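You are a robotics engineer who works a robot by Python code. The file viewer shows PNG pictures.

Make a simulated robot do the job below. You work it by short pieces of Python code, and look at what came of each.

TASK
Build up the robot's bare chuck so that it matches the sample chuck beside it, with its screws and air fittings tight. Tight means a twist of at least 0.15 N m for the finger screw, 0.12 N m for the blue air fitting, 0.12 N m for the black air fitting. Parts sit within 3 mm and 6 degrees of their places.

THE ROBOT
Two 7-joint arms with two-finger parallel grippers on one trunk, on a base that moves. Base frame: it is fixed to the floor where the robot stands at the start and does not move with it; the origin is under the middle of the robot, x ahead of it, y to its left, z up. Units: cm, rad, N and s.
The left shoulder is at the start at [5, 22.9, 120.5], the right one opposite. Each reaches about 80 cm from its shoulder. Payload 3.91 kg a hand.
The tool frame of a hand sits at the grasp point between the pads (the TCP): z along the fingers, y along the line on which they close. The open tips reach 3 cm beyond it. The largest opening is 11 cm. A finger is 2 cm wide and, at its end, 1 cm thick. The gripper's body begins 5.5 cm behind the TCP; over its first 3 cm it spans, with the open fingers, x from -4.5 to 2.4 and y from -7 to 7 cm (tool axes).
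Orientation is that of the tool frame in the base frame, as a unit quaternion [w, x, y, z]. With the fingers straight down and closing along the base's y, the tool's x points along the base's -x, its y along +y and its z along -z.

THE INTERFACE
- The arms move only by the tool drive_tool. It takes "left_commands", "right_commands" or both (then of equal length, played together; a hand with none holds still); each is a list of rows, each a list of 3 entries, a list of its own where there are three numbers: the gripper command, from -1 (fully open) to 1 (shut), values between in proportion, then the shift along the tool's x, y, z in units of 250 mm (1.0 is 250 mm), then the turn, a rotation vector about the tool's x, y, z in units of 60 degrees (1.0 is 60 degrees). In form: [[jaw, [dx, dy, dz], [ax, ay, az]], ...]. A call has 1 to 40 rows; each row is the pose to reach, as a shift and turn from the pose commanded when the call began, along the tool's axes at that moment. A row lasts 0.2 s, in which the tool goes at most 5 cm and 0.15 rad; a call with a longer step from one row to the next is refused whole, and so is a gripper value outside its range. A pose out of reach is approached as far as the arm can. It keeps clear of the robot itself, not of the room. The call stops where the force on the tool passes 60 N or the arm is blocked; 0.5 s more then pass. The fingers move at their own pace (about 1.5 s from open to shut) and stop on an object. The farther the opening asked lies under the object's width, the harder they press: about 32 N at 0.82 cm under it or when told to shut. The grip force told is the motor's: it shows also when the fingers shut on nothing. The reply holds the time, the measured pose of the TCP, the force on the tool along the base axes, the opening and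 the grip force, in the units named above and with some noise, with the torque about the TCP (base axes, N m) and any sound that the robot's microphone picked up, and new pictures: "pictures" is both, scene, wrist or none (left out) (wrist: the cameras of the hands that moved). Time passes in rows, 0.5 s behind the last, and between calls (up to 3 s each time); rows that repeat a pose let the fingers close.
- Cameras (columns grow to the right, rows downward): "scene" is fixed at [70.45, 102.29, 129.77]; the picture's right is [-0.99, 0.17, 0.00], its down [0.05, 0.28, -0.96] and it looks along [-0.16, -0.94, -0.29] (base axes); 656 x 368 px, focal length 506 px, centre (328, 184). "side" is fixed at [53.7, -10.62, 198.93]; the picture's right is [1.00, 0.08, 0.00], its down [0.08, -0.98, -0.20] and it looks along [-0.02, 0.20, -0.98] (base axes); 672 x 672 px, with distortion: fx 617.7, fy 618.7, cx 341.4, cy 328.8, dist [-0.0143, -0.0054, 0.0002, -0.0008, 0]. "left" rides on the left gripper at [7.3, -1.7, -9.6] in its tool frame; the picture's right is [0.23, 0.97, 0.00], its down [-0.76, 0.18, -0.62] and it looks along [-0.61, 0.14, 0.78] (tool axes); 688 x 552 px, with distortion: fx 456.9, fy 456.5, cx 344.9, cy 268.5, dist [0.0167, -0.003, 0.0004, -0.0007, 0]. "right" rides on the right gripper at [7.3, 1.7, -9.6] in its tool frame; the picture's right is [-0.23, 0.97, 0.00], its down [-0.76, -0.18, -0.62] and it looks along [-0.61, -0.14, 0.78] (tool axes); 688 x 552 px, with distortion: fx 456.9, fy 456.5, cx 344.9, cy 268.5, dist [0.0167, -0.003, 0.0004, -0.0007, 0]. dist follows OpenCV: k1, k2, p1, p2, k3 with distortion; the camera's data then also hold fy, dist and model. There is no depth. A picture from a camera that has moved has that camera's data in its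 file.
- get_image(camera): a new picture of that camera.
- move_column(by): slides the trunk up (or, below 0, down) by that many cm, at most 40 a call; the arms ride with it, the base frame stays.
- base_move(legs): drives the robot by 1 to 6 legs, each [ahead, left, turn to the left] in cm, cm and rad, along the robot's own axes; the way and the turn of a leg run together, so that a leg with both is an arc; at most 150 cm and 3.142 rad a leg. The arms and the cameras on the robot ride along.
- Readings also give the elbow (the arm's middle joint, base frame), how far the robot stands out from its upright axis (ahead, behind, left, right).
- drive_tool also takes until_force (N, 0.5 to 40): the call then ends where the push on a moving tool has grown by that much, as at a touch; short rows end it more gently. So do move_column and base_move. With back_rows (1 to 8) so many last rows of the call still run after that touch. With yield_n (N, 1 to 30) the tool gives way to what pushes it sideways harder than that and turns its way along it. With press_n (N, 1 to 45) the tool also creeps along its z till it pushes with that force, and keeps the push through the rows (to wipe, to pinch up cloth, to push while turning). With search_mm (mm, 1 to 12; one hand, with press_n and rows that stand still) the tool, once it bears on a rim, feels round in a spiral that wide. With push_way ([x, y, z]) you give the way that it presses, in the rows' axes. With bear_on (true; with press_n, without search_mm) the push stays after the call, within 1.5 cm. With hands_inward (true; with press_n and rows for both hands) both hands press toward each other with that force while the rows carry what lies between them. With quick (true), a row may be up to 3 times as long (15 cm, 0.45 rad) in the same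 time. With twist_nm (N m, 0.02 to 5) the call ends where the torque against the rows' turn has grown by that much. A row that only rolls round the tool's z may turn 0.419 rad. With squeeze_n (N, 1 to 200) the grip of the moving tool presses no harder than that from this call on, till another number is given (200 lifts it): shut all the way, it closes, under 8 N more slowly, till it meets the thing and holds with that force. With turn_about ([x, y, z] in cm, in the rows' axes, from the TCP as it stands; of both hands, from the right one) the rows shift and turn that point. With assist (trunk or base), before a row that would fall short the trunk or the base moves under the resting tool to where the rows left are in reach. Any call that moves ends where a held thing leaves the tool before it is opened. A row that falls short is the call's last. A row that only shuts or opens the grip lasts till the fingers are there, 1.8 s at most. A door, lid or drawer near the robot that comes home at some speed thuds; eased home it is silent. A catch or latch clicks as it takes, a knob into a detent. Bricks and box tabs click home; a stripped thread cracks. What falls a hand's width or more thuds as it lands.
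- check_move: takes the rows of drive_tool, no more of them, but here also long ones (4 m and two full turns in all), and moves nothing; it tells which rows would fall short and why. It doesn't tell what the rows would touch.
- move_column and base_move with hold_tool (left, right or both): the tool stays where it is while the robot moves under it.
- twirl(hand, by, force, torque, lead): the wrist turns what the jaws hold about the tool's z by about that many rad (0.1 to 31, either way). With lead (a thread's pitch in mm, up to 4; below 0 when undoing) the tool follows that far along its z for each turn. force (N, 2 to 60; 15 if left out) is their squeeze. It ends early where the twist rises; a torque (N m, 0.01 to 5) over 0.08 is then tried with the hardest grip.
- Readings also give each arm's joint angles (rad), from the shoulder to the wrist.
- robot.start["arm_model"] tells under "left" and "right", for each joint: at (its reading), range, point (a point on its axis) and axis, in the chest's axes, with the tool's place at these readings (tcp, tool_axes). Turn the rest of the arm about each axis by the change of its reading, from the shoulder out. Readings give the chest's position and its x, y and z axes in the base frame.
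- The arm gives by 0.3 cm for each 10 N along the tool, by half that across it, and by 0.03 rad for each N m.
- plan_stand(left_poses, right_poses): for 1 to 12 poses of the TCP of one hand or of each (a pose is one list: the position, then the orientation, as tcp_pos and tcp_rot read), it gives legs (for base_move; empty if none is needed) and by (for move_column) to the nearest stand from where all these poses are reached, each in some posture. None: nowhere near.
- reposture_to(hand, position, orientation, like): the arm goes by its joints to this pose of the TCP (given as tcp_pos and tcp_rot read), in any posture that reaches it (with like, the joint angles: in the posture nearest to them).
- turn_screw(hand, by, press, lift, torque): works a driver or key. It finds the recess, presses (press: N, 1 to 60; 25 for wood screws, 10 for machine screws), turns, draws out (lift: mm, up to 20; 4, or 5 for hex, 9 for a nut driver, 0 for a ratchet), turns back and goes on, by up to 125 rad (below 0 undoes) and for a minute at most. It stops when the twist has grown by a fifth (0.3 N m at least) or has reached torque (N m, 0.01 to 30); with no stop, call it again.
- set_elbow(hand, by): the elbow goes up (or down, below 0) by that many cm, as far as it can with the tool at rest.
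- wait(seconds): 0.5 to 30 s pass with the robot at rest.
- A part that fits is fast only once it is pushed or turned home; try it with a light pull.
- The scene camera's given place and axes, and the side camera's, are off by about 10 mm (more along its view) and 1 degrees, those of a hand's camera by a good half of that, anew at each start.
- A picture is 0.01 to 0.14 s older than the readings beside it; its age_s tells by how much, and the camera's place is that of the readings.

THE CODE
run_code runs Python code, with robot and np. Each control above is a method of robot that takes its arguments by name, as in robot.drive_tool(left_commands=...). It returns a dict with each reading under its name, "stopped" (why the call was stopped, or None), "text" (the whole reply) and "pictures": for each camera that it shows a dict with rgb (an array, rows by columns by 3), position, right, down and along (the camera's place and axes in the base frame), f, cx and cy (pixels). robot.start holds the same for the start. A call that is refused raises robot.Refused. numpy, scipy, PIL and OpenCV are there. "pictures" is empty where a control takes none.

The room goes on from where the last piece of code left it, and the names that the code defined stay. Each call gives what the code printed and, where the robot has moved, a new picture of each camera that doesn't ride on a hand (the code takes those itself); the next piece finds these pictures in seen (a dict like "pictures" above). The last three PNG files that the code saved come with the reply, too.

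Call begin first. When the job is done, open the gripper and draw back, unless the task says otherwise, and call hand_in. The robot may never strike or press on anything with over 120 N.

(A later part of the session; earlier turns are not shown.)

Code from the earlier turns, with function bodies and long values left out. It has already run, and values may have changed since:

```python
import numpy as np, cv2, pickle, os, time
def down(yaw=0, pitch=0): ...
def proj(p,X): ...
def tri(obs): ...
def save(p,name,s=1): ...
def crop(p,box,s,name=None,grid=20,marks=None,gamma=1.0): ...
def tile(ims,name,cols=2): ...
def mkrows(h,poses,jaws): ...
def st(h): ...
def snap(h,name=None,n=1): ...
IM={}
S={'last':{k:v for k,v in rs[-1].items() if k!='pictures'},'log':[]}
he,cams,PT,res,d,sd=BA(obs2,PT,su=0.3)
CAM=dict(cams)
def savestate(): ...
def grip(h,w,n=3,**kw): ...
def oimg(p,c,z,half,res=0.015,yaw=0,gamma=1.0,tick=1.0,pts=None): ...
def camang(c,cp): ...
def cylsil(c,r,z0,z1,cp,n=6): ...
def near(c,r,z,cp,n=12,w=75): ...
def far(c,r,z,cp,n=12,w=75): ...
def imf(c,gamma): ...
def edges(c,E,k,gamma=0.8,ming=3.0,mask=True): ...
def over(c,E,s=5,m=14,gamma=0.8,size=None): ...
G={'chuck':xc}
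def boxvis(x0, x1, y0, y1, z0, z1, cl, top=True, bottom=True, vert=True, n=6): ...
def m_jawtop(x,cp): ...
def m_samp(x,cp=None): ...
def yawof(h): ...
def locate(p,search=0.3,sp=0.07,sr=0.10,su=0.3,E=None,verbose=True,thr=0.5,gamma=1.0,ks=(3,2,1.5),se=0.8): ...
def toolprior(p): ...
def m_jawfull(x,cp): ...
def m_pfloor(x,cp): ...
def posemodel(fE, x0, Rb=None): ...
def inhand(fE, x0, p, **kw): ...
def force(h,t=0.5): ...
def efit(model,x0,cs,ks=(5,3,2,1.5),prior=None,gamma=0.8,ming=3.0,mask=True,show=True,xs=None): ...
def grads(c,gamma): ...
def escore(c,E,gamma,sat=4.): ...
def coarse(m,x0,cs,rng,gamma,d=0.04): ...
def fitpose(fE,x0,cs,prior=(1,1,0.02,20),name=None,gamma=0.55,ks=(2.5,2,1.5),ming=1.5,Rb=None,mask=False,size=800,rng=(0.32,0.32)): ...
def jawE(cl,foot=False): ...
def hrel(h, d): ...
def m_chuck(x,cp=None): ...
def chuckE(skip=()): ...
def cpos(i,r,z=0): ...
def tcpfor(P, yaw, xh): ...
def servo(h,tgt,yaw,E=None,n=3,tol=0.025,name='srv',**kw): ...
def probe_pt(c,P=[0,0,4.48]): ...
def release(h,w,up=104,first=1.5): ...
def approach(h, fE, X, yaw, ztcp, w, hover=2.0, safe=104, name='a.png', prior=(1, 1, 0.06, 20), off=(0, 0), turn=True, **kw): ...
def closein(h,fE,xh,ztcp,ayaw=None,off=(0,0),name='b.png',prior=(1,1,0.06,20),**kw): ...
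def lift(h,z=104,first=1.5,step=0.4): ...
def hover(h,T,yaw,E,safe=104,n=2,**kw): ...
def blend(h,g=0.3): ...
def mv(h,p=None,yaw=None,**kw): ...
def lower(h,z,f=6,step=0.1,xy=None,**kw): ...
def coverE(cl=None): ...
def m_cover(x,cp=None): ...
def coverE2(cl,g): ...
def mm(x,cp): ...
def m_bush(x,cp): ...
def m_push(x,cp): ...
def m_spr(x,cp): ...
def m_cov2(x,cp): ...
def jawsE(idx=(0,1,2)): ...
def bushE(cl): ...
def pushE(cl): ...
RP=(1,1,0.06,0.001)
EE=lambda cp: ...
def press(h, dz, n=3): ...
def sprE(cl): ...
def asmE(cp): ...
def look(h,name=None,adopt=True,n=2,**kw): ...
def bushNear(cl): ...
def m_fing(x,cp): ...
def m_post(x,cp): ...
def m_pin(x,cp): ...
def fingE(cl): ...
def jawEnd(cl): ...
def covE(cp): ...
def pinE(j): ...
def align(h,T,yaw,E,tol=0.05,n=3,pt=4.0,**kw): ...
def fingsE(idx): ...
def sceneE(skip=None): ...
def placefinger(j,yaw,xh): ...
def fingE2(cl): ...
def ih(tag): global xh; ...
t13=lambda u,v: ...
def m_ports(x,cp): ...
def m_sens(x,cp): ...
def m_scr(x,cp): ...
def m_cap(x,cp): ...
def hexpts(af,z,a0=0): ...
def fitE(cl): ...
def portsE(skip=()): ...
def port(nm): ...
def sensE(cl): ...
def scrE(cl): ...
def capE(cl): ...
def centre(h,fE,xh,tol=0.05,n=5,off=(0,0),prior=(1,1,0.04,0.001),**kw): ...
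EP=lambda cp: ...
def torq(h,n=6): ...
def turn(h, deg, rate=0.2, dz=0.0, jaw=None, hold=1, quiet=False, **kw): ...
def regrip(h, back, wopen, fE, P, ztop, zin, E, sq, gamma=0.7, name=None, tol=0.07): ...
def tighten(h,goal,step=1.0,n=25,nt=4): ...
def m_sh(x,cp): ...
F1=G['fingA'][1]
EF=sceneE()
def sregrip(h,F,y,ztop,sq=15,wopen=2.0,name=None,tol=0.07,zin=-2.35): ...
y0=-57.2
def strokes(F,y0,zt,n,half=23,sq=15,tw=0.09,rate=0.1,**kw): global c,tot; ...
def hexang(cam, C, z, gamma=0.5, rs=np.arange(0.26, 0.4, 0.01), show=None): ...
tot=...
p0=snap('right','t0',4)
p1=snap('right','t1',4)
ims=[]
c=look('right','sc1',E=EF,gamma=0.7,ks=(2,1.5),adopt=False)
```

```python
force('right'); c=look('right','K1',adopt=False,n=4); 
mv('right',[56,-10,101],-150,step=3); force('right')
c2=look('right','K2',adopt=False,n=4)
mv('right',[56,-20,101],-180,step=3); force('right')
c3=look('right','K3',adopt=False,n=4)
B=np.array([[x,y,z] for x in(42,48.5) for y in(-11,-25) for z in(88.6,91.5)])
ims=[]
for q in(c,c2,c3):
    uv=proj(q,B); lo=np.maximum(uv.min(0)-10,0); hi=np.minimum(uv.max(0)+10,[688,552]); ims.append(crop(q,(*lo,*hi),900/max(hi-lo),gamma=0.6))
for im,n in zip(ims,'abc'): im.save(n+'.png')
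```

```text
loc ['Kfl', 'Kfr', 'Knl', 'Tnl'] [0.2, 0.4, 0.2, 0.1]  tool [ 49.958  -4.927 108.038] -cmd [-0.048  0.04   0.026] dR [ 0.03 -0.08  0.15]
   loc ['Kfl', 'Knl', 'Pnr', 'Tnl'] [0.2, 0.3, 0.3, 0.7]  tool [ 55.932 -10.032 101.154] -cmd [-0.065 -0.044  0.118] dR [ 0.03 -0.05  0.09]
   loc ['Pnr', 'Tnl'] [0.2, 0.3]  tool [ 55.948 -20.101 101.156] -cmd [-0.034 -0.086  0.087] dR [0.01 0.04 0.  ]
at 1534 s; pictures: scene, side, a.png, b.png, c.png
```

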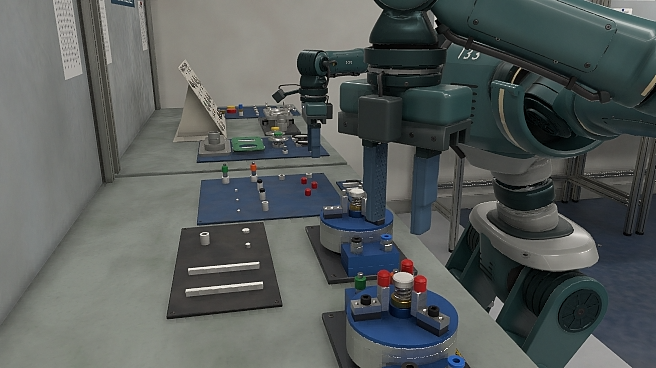

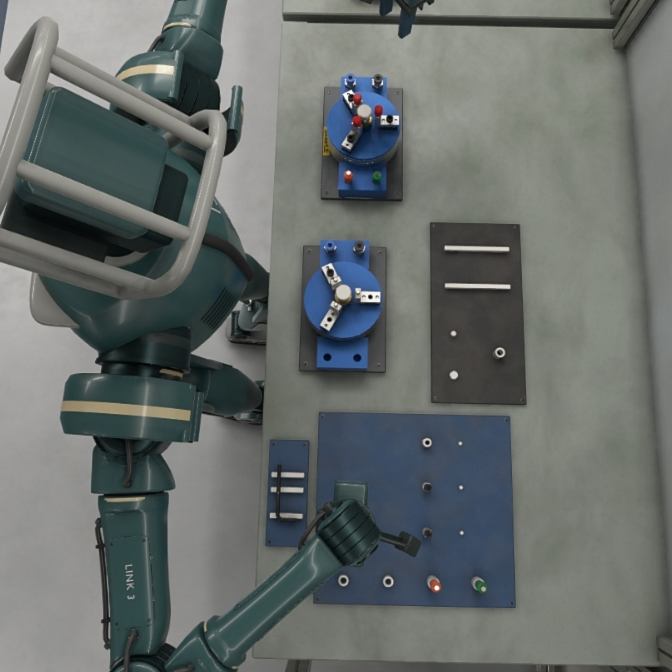

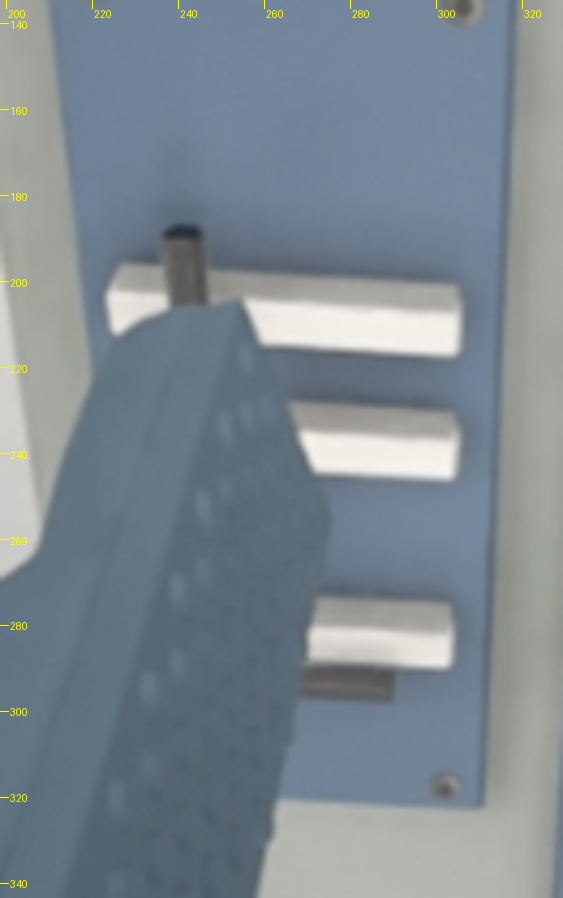

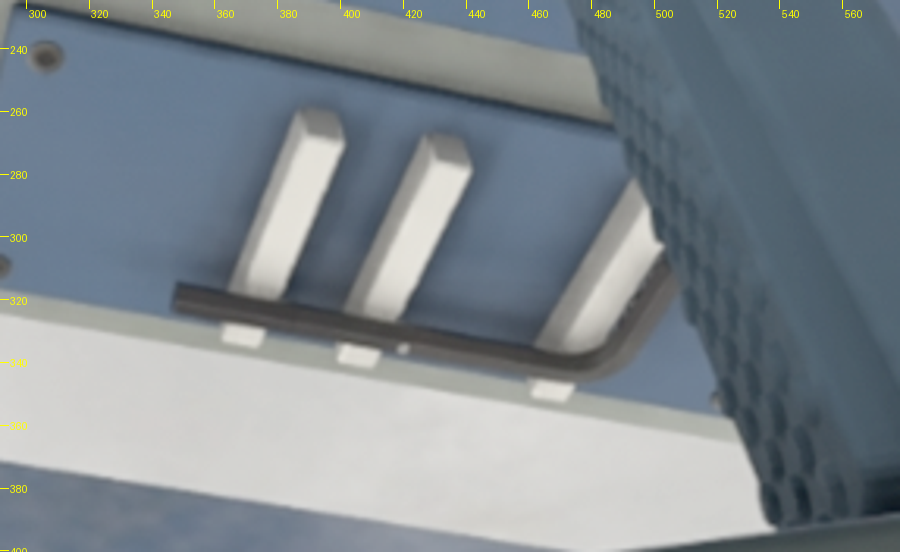

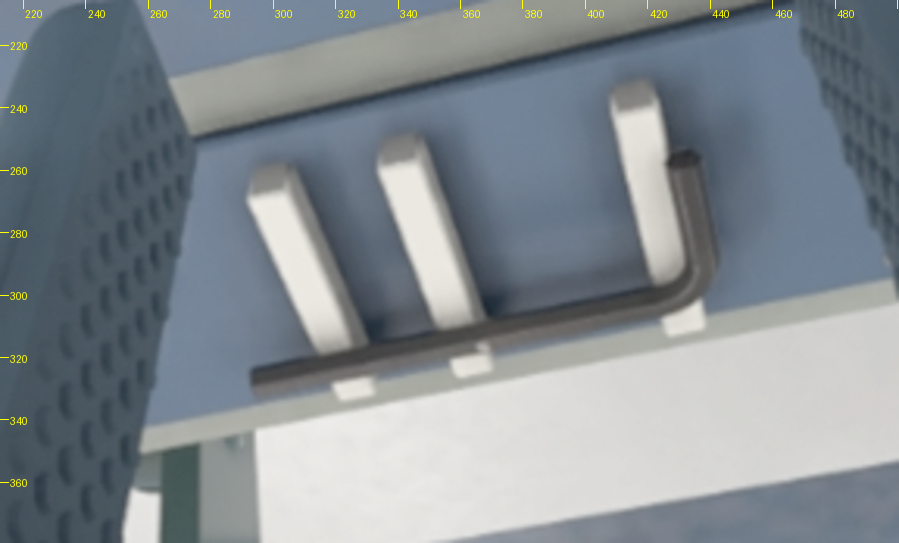

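```python
K1,K2,K3=c,c2,c3
print('long tip',tri([(K1,(241,189.5)),(K2,(348,319.5)),(K3,(293,328))]))
print('short tip',tri([(K1,(290,293.5)),(K3,(431.5,256))]))
print('dot',tri([(K2,(420,335.5)),(K3,(367,316.3))]))
print('rail1 +x,+y',tri([(K1,(305.5,207)),(K2,(386,268)),(K3,(292.5,268.5))]))
print('rail1 +x,-y',tri([(K1,(305.5,217)),(K2,(401,270)),(K3,(306.5,266))]))
print('rail2 +x,+y',tri([(K1,(305,236)),(K2,(426,276)),(K3,(333.5,259))]))
print('rail2 +x,-y',tri([(K1,(304.5,246)),(K2,(441.5,278.5)),(K3,(348,256))]))
print('rail3 +x,+y',tri([(K1,(304,281.5)),(K3,(408,241.5))]))
print('rail3 +x,-y',tri([(K1,(303.5,290)),(K3,(423,239))]))
print('rail1 -x,+y',tri([(K2,(362,332)),(K3,(321,333.5))]))
tile([oimg(q,(45,-18.3),89.9,(3.6,6),res=0.015,gamma=0.6) for q in(K2,K3)],'a.png')
print([k for k in CAM], [k for k in IM])
```

```text
long tip (array([ 43.587, -13.346,  89.902]), [[0.6, 0.1], [-0.8, 0.1], [0.8, 0.2]])
short tip (array([ 47.17 , -22.376,  89.708]), [[-0.3, 0.3], [-0.4, -0.4]])
dot (array([ 43.8  , -18.053,  90.138]), [[-0.0, 0.1], [-0.0, -0.1]])
rail1 +x,+y (array([ 47.799, -14.46 ,  89.401]), [[-0.8, -0.1], [1.3, -0.7], [-1.0, 0.4]])
rail1 +x,-y (array([ 47.854, -15.312,  89.394]), [[-0.8, 0.3], [0.5, -0.1], [-1.0, -0.6]])
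rail2 +x,+y (array([ 47.918, -16.91 ,  89.381]), [[-0.9, -0.1], [1.6, -0.8], [-1.2, 0.4]])
rail2 +x,-y (array([ 47.975, -17.801,  89.404]), [[-0.5, 0.0], [0.7, -0.3], [-0.6, 0.0]])
rail3 +x,+y (array([ 48.192, -21.259,  89.383]), [[-0.1, 0.1], [-0.2, -0.2]])
rail3 +x,-y (array([ 48.217, -22.082,  89.454]), [[-0.1, 0.1], [-0.1, -0.1]])
rail1 -x,+y (array([ 42.304, -14.737,  89.434]), [[-0.1, 0.5], [-0.1, -0.5]])
['L0', 'L1', 'R0', 'S0', 'S2', 'S3', 'S4', 'S5', 'T0', 'T1', 'T2', 'T3', 'T4', 'T5', 'T6', 'T7', 'U0', 'U1', 'U2', 'U3', 'U4', 'U5', 'U6', 'U7', 'V2', 'V3', 'V4', 'W0', 'W1', 'W2', 'W3', 'W4', 'X1', 'X2', 'X3', 'X4', 'X5', 'X6', 'X7', 'S1', 'S6', 'S7', 'R1', 'G3', 'G0', 'J0a', 'J0b', 'J0c', 'J0d', 'J0g', 'srv', 'A1', 'A2', 'A3', 'A4', 'C0', 'C2', 'B1', 'B2', 'C3', 'C4', 'D1', 'D2', 'D3', 'D4', 'F0a', 'E1', 'E2', 'E3', 'E4', 'E5', 'G1', 'bf1', 'sc1', 'K1', 'K2', 'K3'] ['L0', 'R0', 'S0', 'S1', 'S2', 'S3', 'S4', 'S5', 'S6', 'S7', 'L1', 'R1', 'T0', 'T1', 'T2', 'T3', 'T4', 'T5', 'T6', 'T7', 'U0', 'U1', 'U2', 'U3', 'U4', 'U5', 'U6', 'U7', 'V2', 'V3', 'V4', 'W0', 'W1', 'W2', 'W3', 'W4', 'X1', 'X2', 'X3', 'X4', 'X5', 'X6', 'X7', 'G3', 'G0', 'J0a', 'J0b', 'J0c', 'J0d', 'J0e', 'J0f', 'J0g', 'srv', 'A1', 'ap', 'ci', 'h', 'A2', 'A3', 'A4', 'C0', 'C2', 'B1', 'B2', 'C3', 'C4', 'D1', 'D2', 'D3', 'PH', 'D4', 'F0a', 'E1', 'E2', 'E3', 'E4', 'E5', 'FH', 't0', 't1', 'G1', 'bf1', 'sc1', 'K1', 'K2', 'K3']
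at 1534 s; pictures: a.png
```

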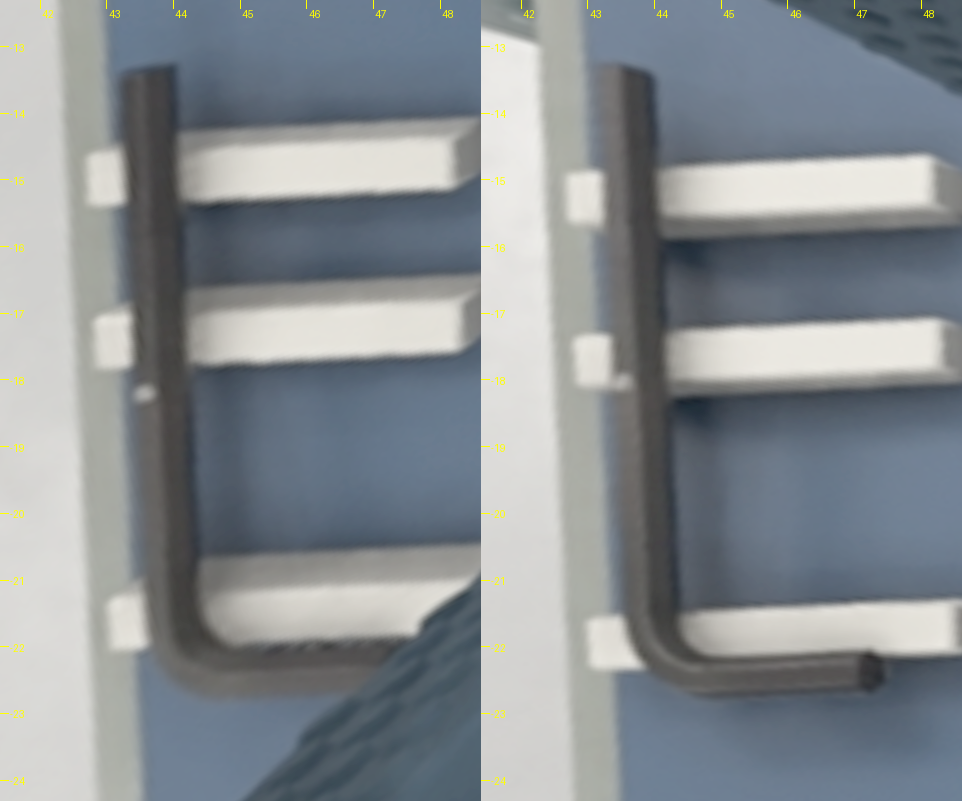

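```python
src='''
def pickscrew(X,yaw):
    mv('right',[X[0],X[1],106],yaw,w=2.6,step=3,hold=0)
    zg=X[2]+2.37
    xh=approach('right',scrE,X,yaw,zg,2.6,prior=RP,gamma=0.6,safe=104,hover=1.5,size=500)
    xh=closein('right',scrE,xh,zg,prior=RP,gamma=0.6,size=500)
    xh=centre('right',scrE,xh,gamma=0.6,name='b.png',size=500)
    grip('right',0,3,squeeze_n=200); force('right'); st('right')
    w=S['last']['right_grip_width']; assert 1.0<w<1.33,w
    r=lift('right',98,first=2.2,step=0.25); force('right'); assert not r['stopped']
    p=snap('right','h',3); xh=inhand(scrE,[0,0,-2.35,0],p,prior=RP,rng=(0.12,0.12),gamma=0.6,name='a.png',size=500)
    return xh
def overhole(F,yaw,xh):
    mv('right',[*S['right']['p'][:2],107],step=2,hold=0)
    T=tcpfor([F[0],F[1],0],yaw,[xh[0],xh[1],0]); T[2]=107
    mv('right',T,yaw,step=2,astep=0.1); force('right')
    p=snap('right','h',3); xh=inhand(scrE,[0,0,-2.35,0],p,prior=RP,rng=(0.12,0.12),gamma=0.6)
    c=look('right','srv',E=EF,gamma=0.7,ks=(2,1.5))
    T=tcpfor([F[0],F[1],0],yaw,[xh[0],xh[1],0]); T[2]=103.6
    mv('right',T,yaw,step=1); force('right')
    c,e=align('right',T,yaw,EF,tol=0.1,pt=4.5)
    T[2]=F[2]+0.35-xh[2]+2.15
    mv('right',T,yaw,step=0.3,until_force=3); force('right')
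    c,e=align('right',T,yaw,EF,tol=0.04,pt=4.5,n=4)
    x=fitpose(fingE,F,[c],prior=(0.3,0.3,0.01,3),gamma=0.7,rng=None,mask=True,name='b.png',size=600)
    return T,xh
'''
open('lib7.py','a').write(src); exec(src)
mv('right',[58,-18,106],-170,step=2,hold=0)
xh=pickscrew([69.189,-15.372,91.17,0],-150)
F0=G['fingA'][0]; y0=-177.6
T,xh=overhole(F0,y0,xh)
```

```text
fit [-0.052, -0.041, -3.864, 150.0] n 38 med 0.23 in 0.76
   fit [-0.005, 0.071, -2.342, 150.0] n 38 med 0.26 in 0.84
right cmd [ 69.21 -15.32  93.54] meas [ 69.11 -15.31  93.71] dR [-0.08 -0.14  0.01] F [0.21, 0.21, 0.39] T [-0.01, -0.01, 0.0] w 2.59 g 0.1 q [1.3, 1.0, -1.45, 1.74, -1.74, 1.49, 0.22] cz 120.03
   fit [0.008, -0.028, -2.337, 150.0] n 37 med 0.27 in 0.86
right cmd [ 69.24 -15.36  93.54] meas [ 69.32 -15.27  93.53] dR [-0.08 -0.14  0.01] F [-0.03, -0.37, -0.16] T [0.0, 0.02, -0.02] w 1.22 g 32.0 q [1.3, 1.0, -1.45, 1.74, -1.74, 1.49, 0.21] cz 120.03
   fit [0.008, 0.021, -2.341, 0.0] n 36 med 0.31 in 0.81
   fit [0.005, 0.017, -2.347, -0.0] n 35 med 0.23 in 0.77
   loc ['Hs1', 'Hs2', 'Pfl', 'Snr'] [0.2, 0.5, 0.4, 0.2] edges 123 med 0.48 tool [ 57.124  15.746 106.945] -cmd [-0.078  0.068 -0.058] dR [-0.04  0.08  0.09]
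   align [-0.004 -0.085  0.045] [-0.01  0.08  0.06] 4
   align [-0.02  -0.059 -0.013] [-0.02  0.07  0.07] 4
   align [-0.01  -0.023 -0.047] [-0.05  0.06  0.07] 4
   fit [57.223, 15.662, 97.117, 3.005] n 49 med 0.24 in 0.84
at 1565 s; pictures: scene, side, a.png, b.png
```

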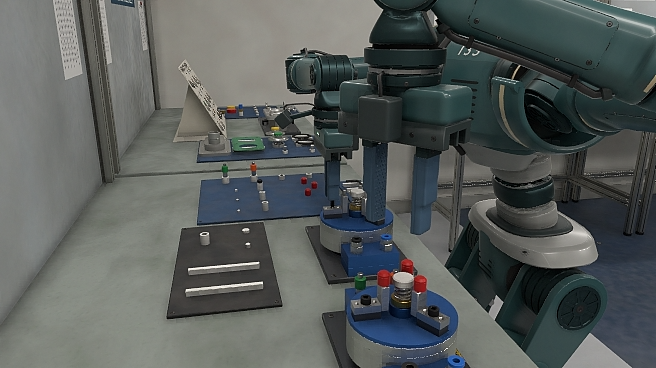

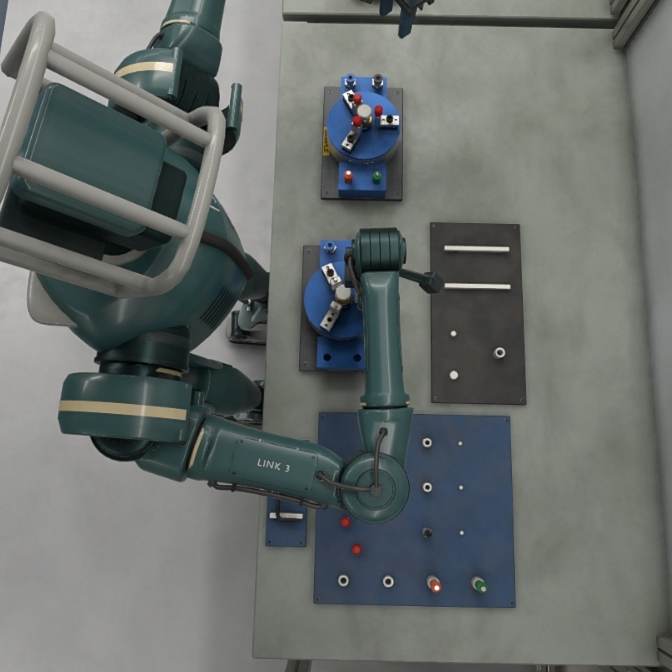

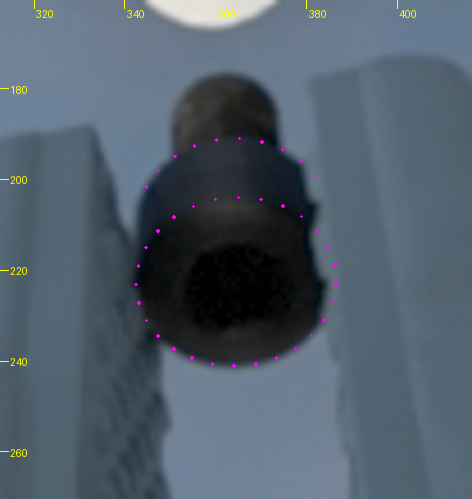

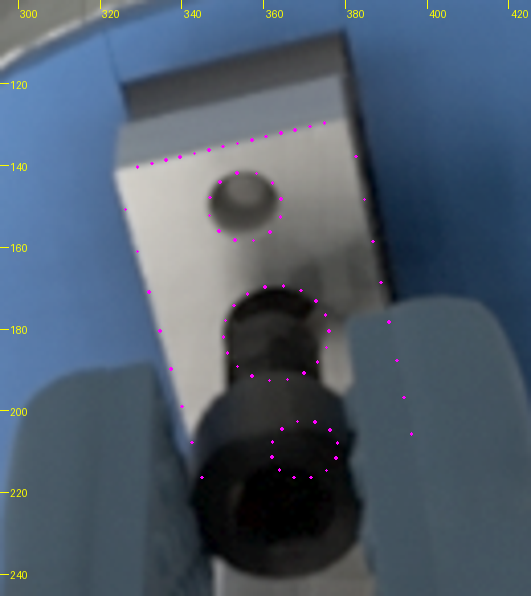

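```python
def putscrew(F,y0,T):
    global tot,c
    r=lower('right',F[2]+3.3,f=3,step=0.06,xy=T[:2])
    c=look('right','srv',E=EF,gamma=0.7,ks=(2,1.5),adopt=False)
    x=inhand(scrE,[0,0,-2.35,0],c,prior=RP,rng=(0.12,0.12),gamma=0.6)
    zt=c['tool'][0][2]+x[2]; print('top z',zt); crop(c,(290,100,450,280),4,'b.png',gamma=0.7)
    assert zt<F[2]+1.45,'not in'
    S['right']['p']=0.5*(S['right']['p']+c['tool'][0])
    r,d=turn('right',yawof('right')-(y0-23),rate=0.05,press_n=4,twist_nm=0.14); tot=d
    print(force('right'))
    zt,c=sregrip('right',F,y0+23,zt-0.05,sq=25,name='a.png')
    r,d=turn('right',46,rate=0.08,press_n=4,twist_nm=0.14); tot+=d
    return zt
zt=putscrew(F0,y0,T)
zt,r=strokes(F0,y0,zt,8,sq=22,tw=0.14,rate=0.12)
```

```text
STOP: stopped in row 28 (right hand): the force on the tool changed by as much as was asked; the commanded pose now lies on the row's line, as far along as the tool got
   lower: meas [ 57.25  15.58 100.76] F [0.4, -0.3, 0.2] [ 0.31 -0.29 -0.19] T [0.02, -0.01, -0.01] w 1.22
   loc ['Hs1', 'Hs2', 'Pfl', 'Snr'] [0.2, 0.5, 0.6, 0.2] edges 73 med 0.48 tool [ 57.264  15.649 100.668] -cmd [ 0.034 -0.047 -0.092] dR [-0.02 -0.02  0.05]
   fit [0.005, 0.012, -2.342, -0.0] n 36 med 0.27 in 0.72
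top z 98.32537437035771
   turn 23.0 -> yaw -200.6 [ 57.24  15.56 100.75] F [0.7, -0.9, 3.8] T [-0.03, -0.03, 0.0] w 1.22 32.2 
[ 0.04 -0.03  2.92]
   regrip: top 98.292 tool [ 57.25  15.62 100.42] err [-0.02  0.06] Fopen [ 0.29  0.15 -0.01] w 1.2
   turn 46.0 -> yaw -200.6 [ 57.32  15.56 100.47] F [0.7, -0.2, 3.1] T [-0.05, -0.02, 0.02] w 1.2 24.5 
   regrip: top 98.276 tool [ 57.27  15.69 100.57] err [-0.05 -0.01] Fopen [ 0.09 -0.22 -0.11] w 1.21
   turn 45.9 -> yaw -200.6 [ 57.21  15.52 100.6 ] F [2.7, -0.1, 0.1] T [0.02, -0.07, 0.0] w 1.21 20.0 
   regrip: top 98.289 tool [ 57.22  15.67 100.57] err [0.01 0.01] Fopen [ 0.2   0.12 -0.27] w 1.23
   turn 46.1 -> yaw -200.6 [ 57.2   15.65 100.65] F [-0.7, -0.7, -0.3] T [0.03, 0.05, 0.01] w 1.23 20.8 
   regrip: top 98.265 tool [ 57.26  15.61 100.56] err [-0.03  0.07] Fopen [ 0.1   0.34 -0.27] w 1.24
   turn 46.0 -> yaw -200.6 [ 57.25  15.63 100.6 ] F [0.0, -0.7, 0.4] T [-0.01, 0.0, -0.04] w 1.24 19.1 
   regrip: top 98.237 tool [ 57.23  15.67 100.54] err [-0.01  0.01] Fopen [0.15 0.   0.01] w 1.19
   turn 46.0 -> yaw -200.6 [ 57.19  15.59 100.49] F [-0.3, -0.5, 0.2] T [-0.01, 0.04, -0.01] w 1.19 16.9 
   regrip: top 98.235 tool [ 57.2   15.69 100.6 ] err [ 0.03 -0.01] Fopen [0.25 0.09 0.01] w 1.17
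   turn 46.0 -> yaw -200.6 [ 57.19  15.67 100.56] F [-0.8, -0.7, 2.5] T [-0.01, 0.01, 0.03] w 1.17 19.7 
   regrip: top 98.206 tool [ 57.19  15.67 100.48] err [0.04 0.01] Fopen [0.15 0.15 0.03] w 1.2
   turn 46.0 -> yaw -200.6 [ 57.23  15.59 100.61] F [-0.6, -0.3, -1.0] T [0.0, -0.03, 0.01] w 1.2 20.8 
   regrip: top 98.128 tool [ 57.12  15.73 100.55] err [ 0.1  -0.06] Fopen [-0.19 -0.27 -0.36] w 1.25
   turn 46.0 -> yaw -200.6 [ 57.27  15.66 100.38] F [0.9, 0.5, 2.3] T [0.0, -0.03, -0.01] w 1.25 19.2 
   regrip: top 98.071 tool [ 57.26  15.62 100.48] err [-0.04  0.05] Fopen [-0.17 -0.09 -0.13] w 1.21
   turn 45.9 -> yaw -200.6 [ 57.29  15.65 100.38] F [-0.7, -0.3, 1.0] T [-0.02, -0.01, -0.05] w 1.21 17.5 
total 437.0590161099881 zt 98.0880878590795
at 1635 s; pictures: scene, side, b.png, a.png
```

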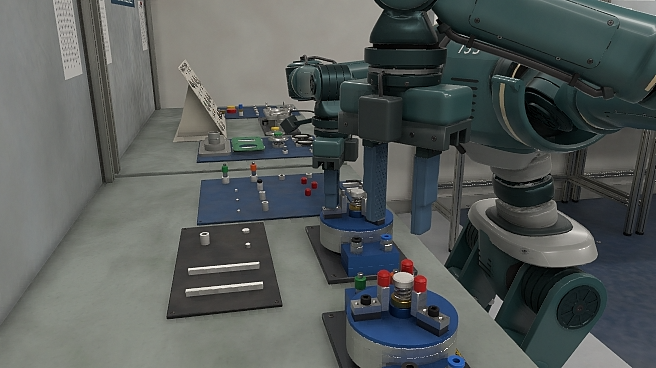

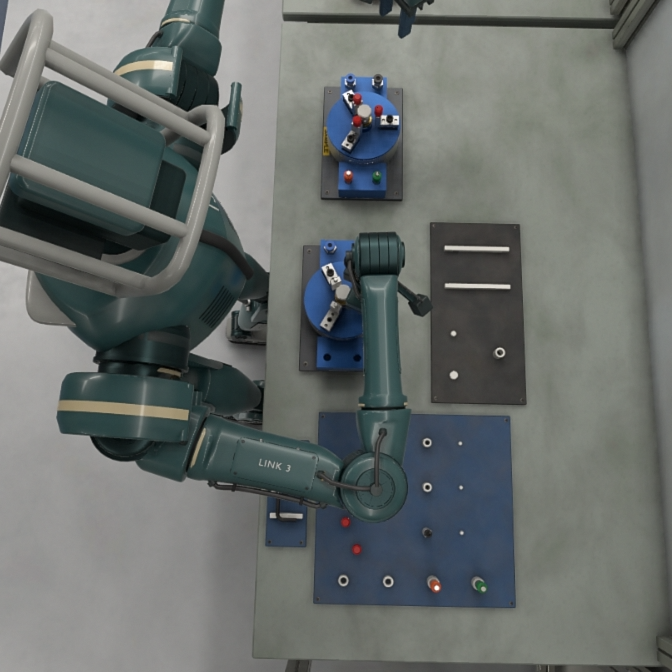

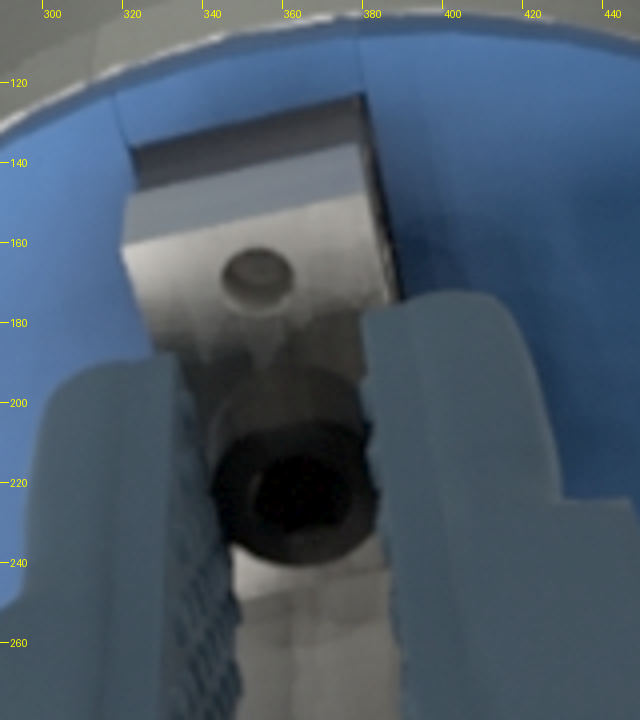

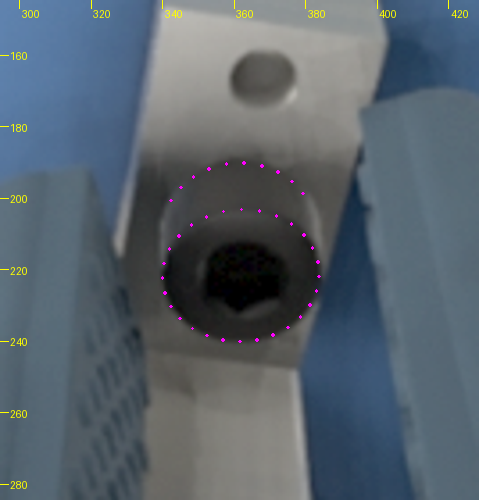

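```python
import io,contextlib
def quiet(f,*a,**k):
    b=io.StringIO()
    try:
        with contextlib.redirect_stdout(b): o=f(*a,**k)
    except Exception:
        print(b.getvalue()[-1500:]); raise
    return o,b.getvalue()
def rundown(F,y0,zt,upto):
    import re
    while tot<upto:
        (zt,r),txt=quiet(strokes,F,y0,zt,1,sq=22,tw=0.14,rate=0.12)
        print(round(tot),re.findall(r'top ([\d.]+)',txt),re.findall(r' F (\[[^\]]*\])',txt),r['stopped'] or '',end=' | ')
        if r['stopped']: break
    print(); return zt
def lastturns(F,y0,zt,n=5):
    global tot
    prev=None
    for k in range(n):
        z,c=sregrip('right',F,y0+23,zt,sq=200,name='a.png')
        x=fitpose(scrE,[F[0],F[1],F[2]+0.7,0],[c],prior=(0.3,0.3,0.001,0.001),gamma=0.6,rng=(0.12,0.12)); a=hexang(c,x,F[2]+0.7); print('   hex',a)
        if prev is not None and abs((a[1]-prev+30)%60-30)<6: break
        prev=a[1]
        r,d=turn('right',35,rate=0.08,twist_nm=0.2); tot+=d
    return a[1]
zt=rundown(F0,y0,zt,1380)
ha0=lastturns(F0,y0,zt)
```

```text
483 ['98.006'] ['[-0.3, 0.0, 0.4]']  | 529 ['98.015'] ['[-0.4, 0.4, 0.2]']  | 575 ['97.990'] ['[0.3, 0.1, -0.3]']  | 621 ['98.003'] ['[0.1, 0.2, 0.0]']  | 667 ['98.007'] ['[1.1, 0.5, 0.1]']  | 713 ['97.992'] ['[-0.4, -0.1, -0.1]']  | 759 ['97.982'] ['[-0.1, 0.4, -0.1]']  | 805 ['98.047'] ['[0.3, 0.3, 0.1]']  | 851 ['97.954'] ['[-0.5, -0.7, 2.7]']  | 897 ['97.944'] ['[-0.3, 0.1, -0.3]']  | 943 ['97.852'] ['[0.0, 0.6, 2.9]']  | 989 ['97.902'] ['[2.4, 0.4, -0.2]']  | 1035 ['97.946'] ['[-0.2, -0.8, 2.4]']  | 1081 ['97.920'] ['[3.1, 0.2, 0.9]']  | 1127 ['98.012'] ['[0.5, -0.3, 0.3]']  | 1173 ['97.857'] ['[-0.3, 1.0, -1.1]']  | 1219 ['97.745'] ['[0.9, 1.4, 2.0]']  | 1265 ['97.779'] ['[-0.8, -0.1, 1.0]']  | 1311 ['97.760'] ['[-0.2, -0.1, 1.3]']  | 1357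 ['97.827'] ['[-0.2, -0.6, 0.8]']  | 1403 ['97.742'] ['[0.9, -2.4, 3.0]']  | 
   regrip: top 97.784 tool [ 57.15  15.71 100.33] err [ 0.07 -0.04] Fopen [ 0.01 -0.18  0.03] w 1.17
   fit [57.253, 15.667, 97.817, 0.0] n 38 med 0.17 in 0.89
   hex (np.float32(33.602642), np.float64(40.0), 0.3, 0.02, -0.02)
   turn 35.0 -> yaw -189.6 [ 57.17  15.67 100.25] F [-0.2, -0.1, 0.2] T [-0.01, 0.02, 0.06] w 1.17 32.3 
   regrip: top 97.736 tool [ 57.32  15.64 100.21] err [-0.09  0.04] Fopen [ 0.    0.2  -0.22] w 1.19
   fit [57.303, 15.633, 97.817, 0.0] n 38 med 0.18 in 0.84
   hex (np.float32(32.733906), np.float64(4.0), 0.3, 0.02, 0)
   turn 35.0 -> yaw -189.6 [ 57.12  15.68 100.22] F [-0.8, -2.7, 0.4] T [-0.07, -0.02, 0.03] w 1.16 32.2 
   regrip: top 97.822 tool [ 57.18  15.67 100.23] err [0.05 0.01] Fopen [ 0.21 -0.1  -0.02] w 1.21
   fit [57.259, 15.611, 97.817, 0.0] n 38 med 0.13 in 0.89
   hex (np.float32(31.953463), np.float64(58.0), 0.3, 0.02, 0)
   turn 35.0 -> yaw -189.5 [ 57.16  15.65 100.22] F [0.4, -0.1, 0.2] T [0.01, 0.01, 0.03] w 1.15 32.3 
   regrip: top 97.839 tool [ 57.19  15.68 100.18] err [ 0.03 -0.  ] Fopen [0.03 0.1  0.43] w 1.21
   fit [57.245, 15.619, 97.817, 0.0] n 37 med 0.19 in 0.84
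   hex (np.float32(29.893982), np.float64(55.0), 0.3, 0.02, -0.02)
at 1792 s; pictures: scene, side, a.png
```

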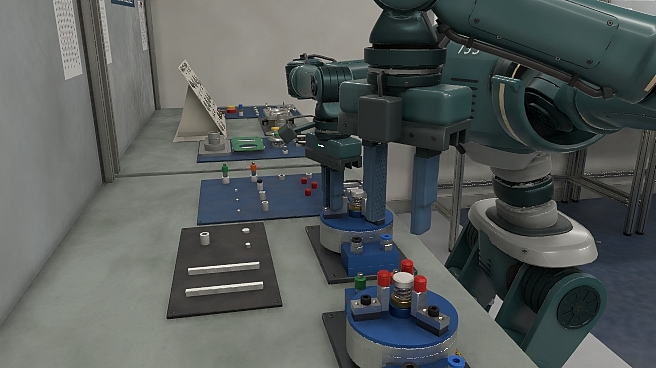

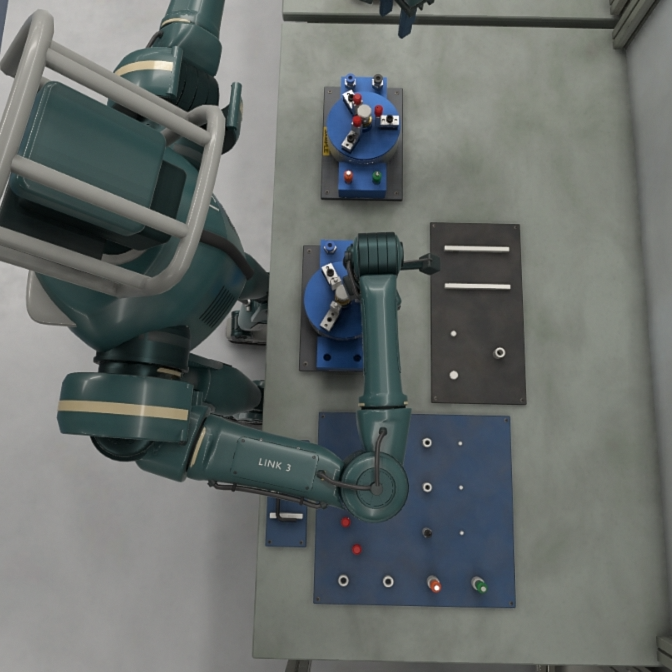

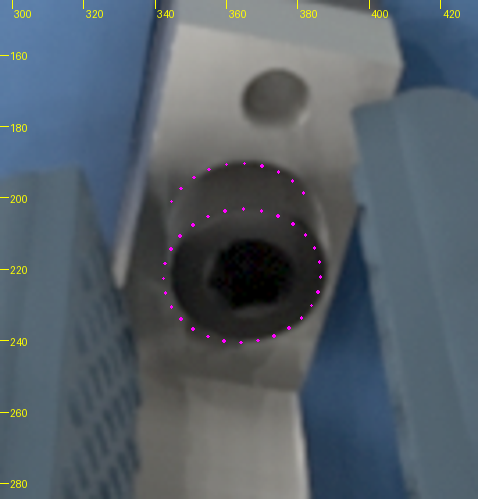

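```python
release('right',2.2,up=107,first=3.2)
mv('right',[62,0,107],-100,step=3,hold=0)
xh=pickscrew([69.513,-22.87,91.19,0],-30)
F2=G['fingA'][2]; y0=63.4
mv('right',[*S['right']['p'][:2],107],step=2,hold=0)
mv('right',[58,6,107],-10,step=2,astep=0.1,hold=0)
T,xh=overhole(F2,y0,xh); st('right')
print(robot.check_move(right_commands=mkrows('right',[(T,down(y0+24))],[1]))['text'])
```

```text
fit [-0.12, 0.071, -3.867, 30.0] n 36 med 0.13 in 0.89
   fit [0.088, -0.076, -2.3, 30.0] n 38 med 0.19 in 0.84
right cmd [ 69.43 -22.8   93.56] meas [ 69.34 -22.73  93.44] dR [-0.03 -0.11 -0.01] F [-0.18, -0.12, 0.05] T [-0.01, 0.01, -0.04] w 2.63 g 0.0 q [1.26, 1.12, -1.4, 1.65, -1.72, 1.46, -2.09] cz 120.38
   fit [0.048, 0.023, -2.292, 30.0] n 38 med 0.14 in 0.87
   fit [-0.05, -0.023, -2.297, 30.0] n 37 med 0.16 in 0.92
   fit [-0.042, -0.029, -2.294, 30.0] n 37 med 0.14 in 0.89
   fit [0.078, 0.002, -2.29, 30.0] n 38 med 0.19 in 0.87
   fit [-0.075, -0.018, -2.29, 30.0] n 37 med 0.18 in 0.92
right cmd [ 69.47 -22.91  93.56] meas [ 69.48 -22.72  93.56] dR [-0.03 -0.11 -0.01] F [0.15, 0.16, 0.18] T [0.02, 0.01, 0.07] w 1.22 g 32.3 q [1.25, 1.12, -1.4, 1.64, -1.72, 1.46, -2.1] cz 120.38
   fit [-0.051, 0.011, -2.337, 0.0] n 37 med 0.17 in 0.78
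   fit [-0.029, -0.011, -2.349, -0.0] n 38 med 0.73 in 0.5
   loc ['Hs2', 'Pfr', 'Pnl', 'Snr'] [0.4, 0.2, 0.7, 0.6] edges 114 med 0.49 tool [ 50.679  11.374 106.929] -cmd [ 0.036  0.083 -0.044] dR [-0.01  0.07 -0.04]
   align [-0.014 -0.089 -0.012] [0.   0.09 0.02] 4
   align [ 0.042  0.057 -0.071] [0.02 0.06 0.03] 4
   align [-0.052  0.077  0.028] [0.03 0.09 0.05] 4
   align [-0.077 -0.026  0.024] [-0.    0.05  0.02] 4
   align [0.044 0.072 0.012] [-0.02  0.06 -0.01] 3
   fit [50.6, 11.26, 97.068, 243.398] n 46 med 0.27 in 0.87
right cmd [ 50.59  11.27 101.91] meas [ 50.41  11.32 101.88] dR [ 0.07 -0.12  0.11] F [-0.08, 0.0, -0.04] T [0.0, 0.0, -0.02] w 1.22 g 31.9 q [1.5, 0.36, -1.52, 2.24, -1.61, 1.63, -2.37] cz 121.13
every row is in reach
at 1842 s; pictures: scene, side, a.png, b.png
```

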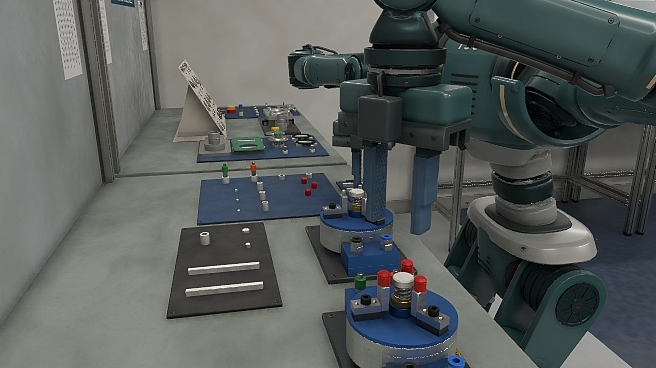

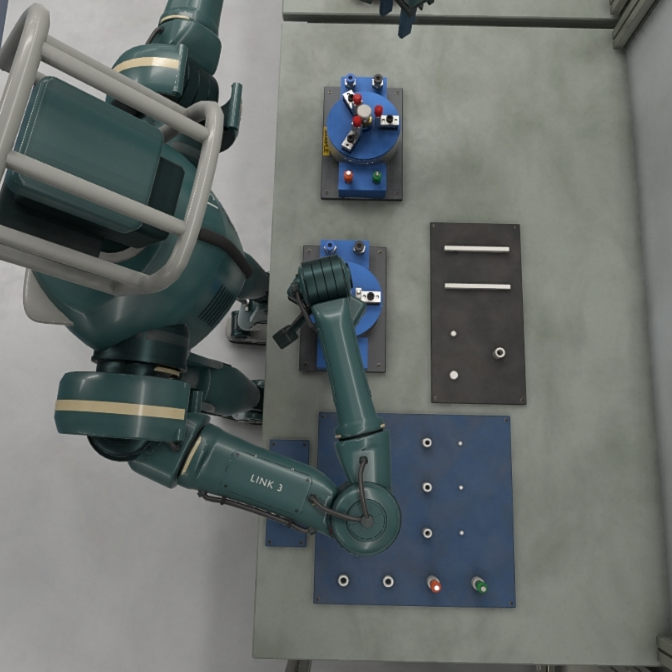

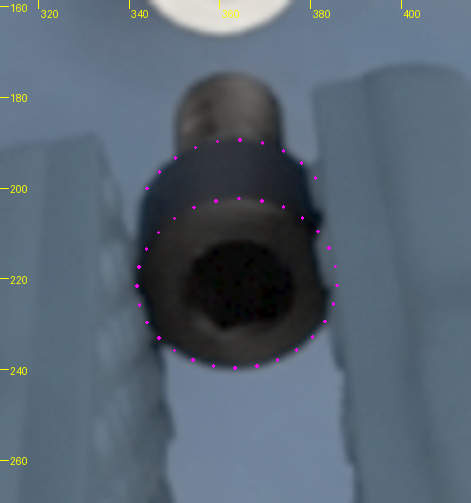

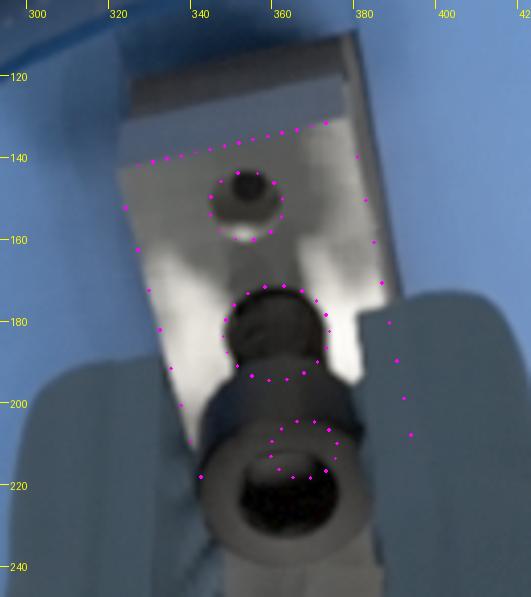

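```python
zt=putscrew(F2,y0,T)
zt=rundown(F2,y0,zt,420)
```

```text
STOP: stopped in row 25 (right hand): the force on the tool changed by as much as was asked; the commanded pose now lies on the row's line, as far along as the tool got
   lower: meas [ 50.55  11.38 100.53] F [0.2, -0.2, 0.3] [-0.18 -0.09 -0.25] T [0.02, -0.08, -0.01] w 1.22
   loc ['Hs2', 'Pnl'] [1.5, 1.0] edges 77 med 0.21 tool [ 50.599  11.333 100.597] -cmd [-0.008  0.031  0.067] dR [ 0.12 -0.06  0.17]
   fit [-0.073, 0.008, -2.331, -0.0] n 35 med 0.46 in 0.69
top z 98.26586682427461
   turn 23.0 -> yaw 40.4 [ 50.55  11.38 100.52] F [-0.5, -0.4, 3.2] T [-0.09, 0.01, 0.0] w 1.22 31.6 
[ 0.09 -0.95  3.32]
   regrip: top 98.328 tool [ 50.62  11.19 100.47] err [-0.01  0.08] Fopen [ 0.46  0.13 -0.22] w 1.2
   turn 46.0 -> yaw 40.4 [ 50.51  11.49 100.58] F [-0.3, -1.1, 2.9] T [-0.03, -0.03, 0.02] w 1.2 24.3 
115 ['98.317'] ['[-0.6, -0.7, -0.2]']  | 161 ['98.274'] ['[-1.0, -0.8, 2.9]']  | 207 ['98.264'] ['[0.7, -0.3, 3.1]']  | 253 ['98.245'] ['[-0.8, -0.1, 3.1]']  | 299 ['98.228'] ['[-0.9, 0.2, 0.3]']  | 345 ['98.204'] ['[-0.1, 0.2, -0.1]']  | 391 ['98.182'] ['[-1.8, -1.9, 0.9]']  | 437 ['98.175'] ['[-0.5, 0.5, -0.4]']  |
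at 1907 s; pictures: scene, side, b.png, a.png
```

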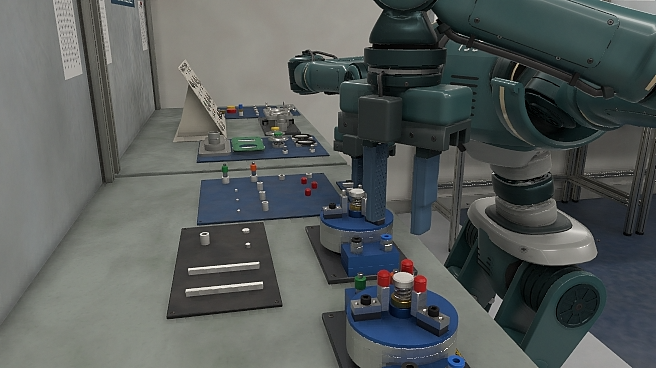

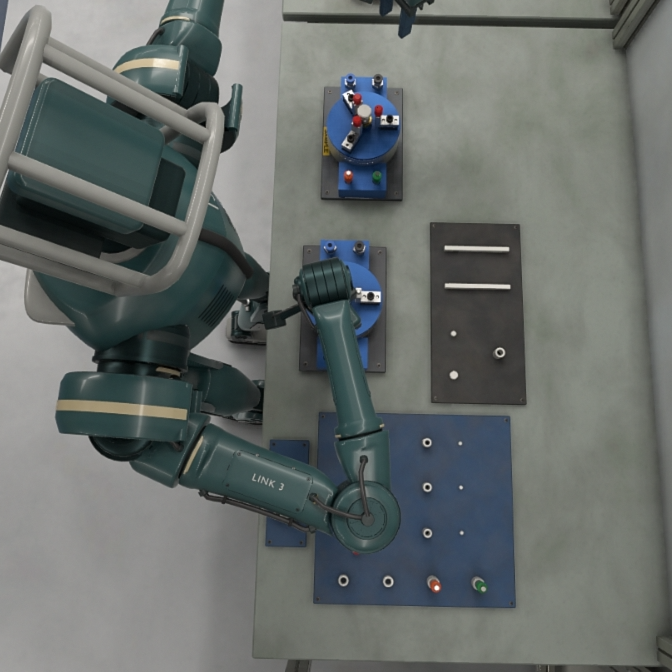

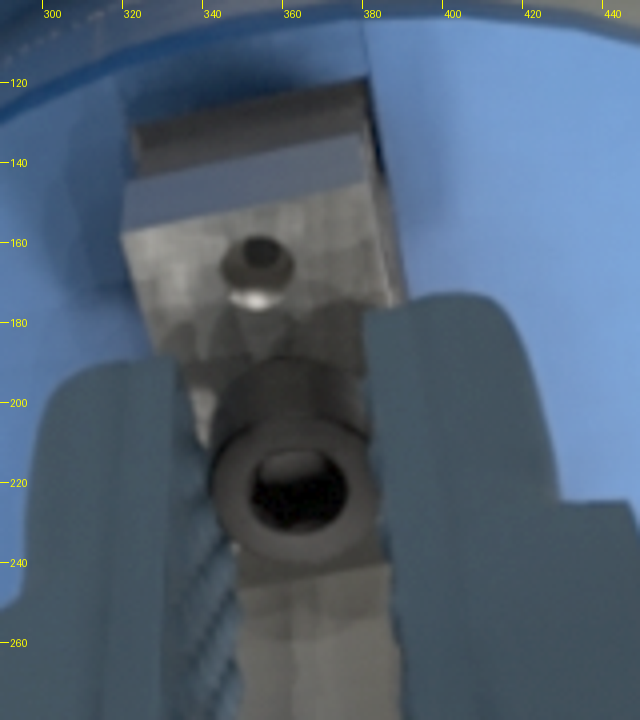

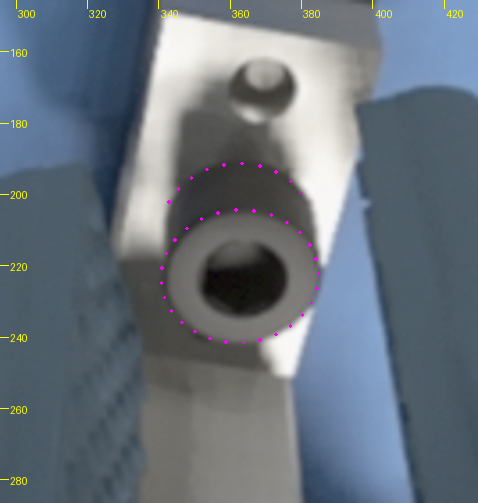

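```python
zt=rundown(F2,y0,zt,1480)
z,c=sregrip('right',F2,y0+23,zt,sq=200,name='a.png')
r,d=turn('right',46,rate=0.08,twist_nm=0.2); print(torq('right',6))
release('right',2.2,up=107,first=3.2)
c=look('right','sc2',E=EF,gamma=0.7,ks=(2,1.5),adopt=False,n=4); crop(c,(220,20,520,260),2.5,'b.png',gamma=0.7)
savestate()
```

```text
483 ['98.157'] ['[-0.1, -0.5, 2.0]']  | 529 ['98.131'] ['[-1.7, 0.4, 0.0]']  | 575 ['98.120'] ['[-1.0, 0.7, -0.1]']  | 621 ['98.099'] ['[-0.3, -0.8, 0.1]']  | 667 ['98.111'] ['[1.1, 0.7, -0.6]']  | 713 ['98.135'] ['[0.2, -0.3, -0.2]']  | 759 ['98.130'] ['[-0.7, 1.1, 1.7]']  | 805 ['98.096'] ['[-0.3, 0.1, -0.7]']  | 851 ['97.987'] ['[0.4, -0.3, 0.1]']  | 897 ['97.965'] ['[-0.9, 0.2, 0.0]']  | 943 ['98.003'] ['[-0.5, -0.2, 0.1]']  | 989 ['97.984'] ['[-1.7, -0.6, 0.4]']  | 1035 ['98.026'] ['[-0.3, 0.3, 0.0]']  | 1081 ['97.950'] ['[0.1, -0.1, 0.8]']  | 1127 ['97.957'] ['[-0.2, -1.1, 2.2]']  | 1173 ['97.977'] ['[-0.9, 1.3, 0.2]']  | 1219 ['97.922'] ['[-1.1, 0.1, -0.4]']  | 1265 ['97.910'] ['[-1.1, -0.3, 0.7]']  | 1311 ['97.893'] ['[-0.6, -0.2, 0.5]']  | 1357 ['97.926'] ['[-2.0, -0.2, -1.0]']  | 1403 ['97.871'] ['[-1.0, 0.9, -0.2]']  | 1449 ['97.922'] ['[-2.3, 0.8, 3.5]']  | 1495 ['97.903'] ['[-3.0, 0.4, -0.5]']  | 
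   regrip: top 97.870 tool [ 50.61  11.28 100.18] err [-0.   -0.01] Fopen [-0.11 -0.04  0.25] w 1.19
   turn 46.0 -> yaw 40.4 [ 50.42  11.25 100.21] F [-0.1, -0.3, -0.1] T [-0.01, 0.0, 0.09] w 1.2 31.8 
[0.012 0.    0.023]
   loc ['Cnr', 'Hs1', 'Hs2', 'Pfr', 'Pnl', 'Sfr'] [0.3, 4.2, 0.3, 0.3, 0.5, 0.6] edges 179 med 0.51 tool [ 50.554  11.134 106.991] -cmd [-0.051 -0.143 -0.009] dR [ 0.13 -0.23  0.24]
at 2068 s; pictures: scene, side, a.png, b.png
```

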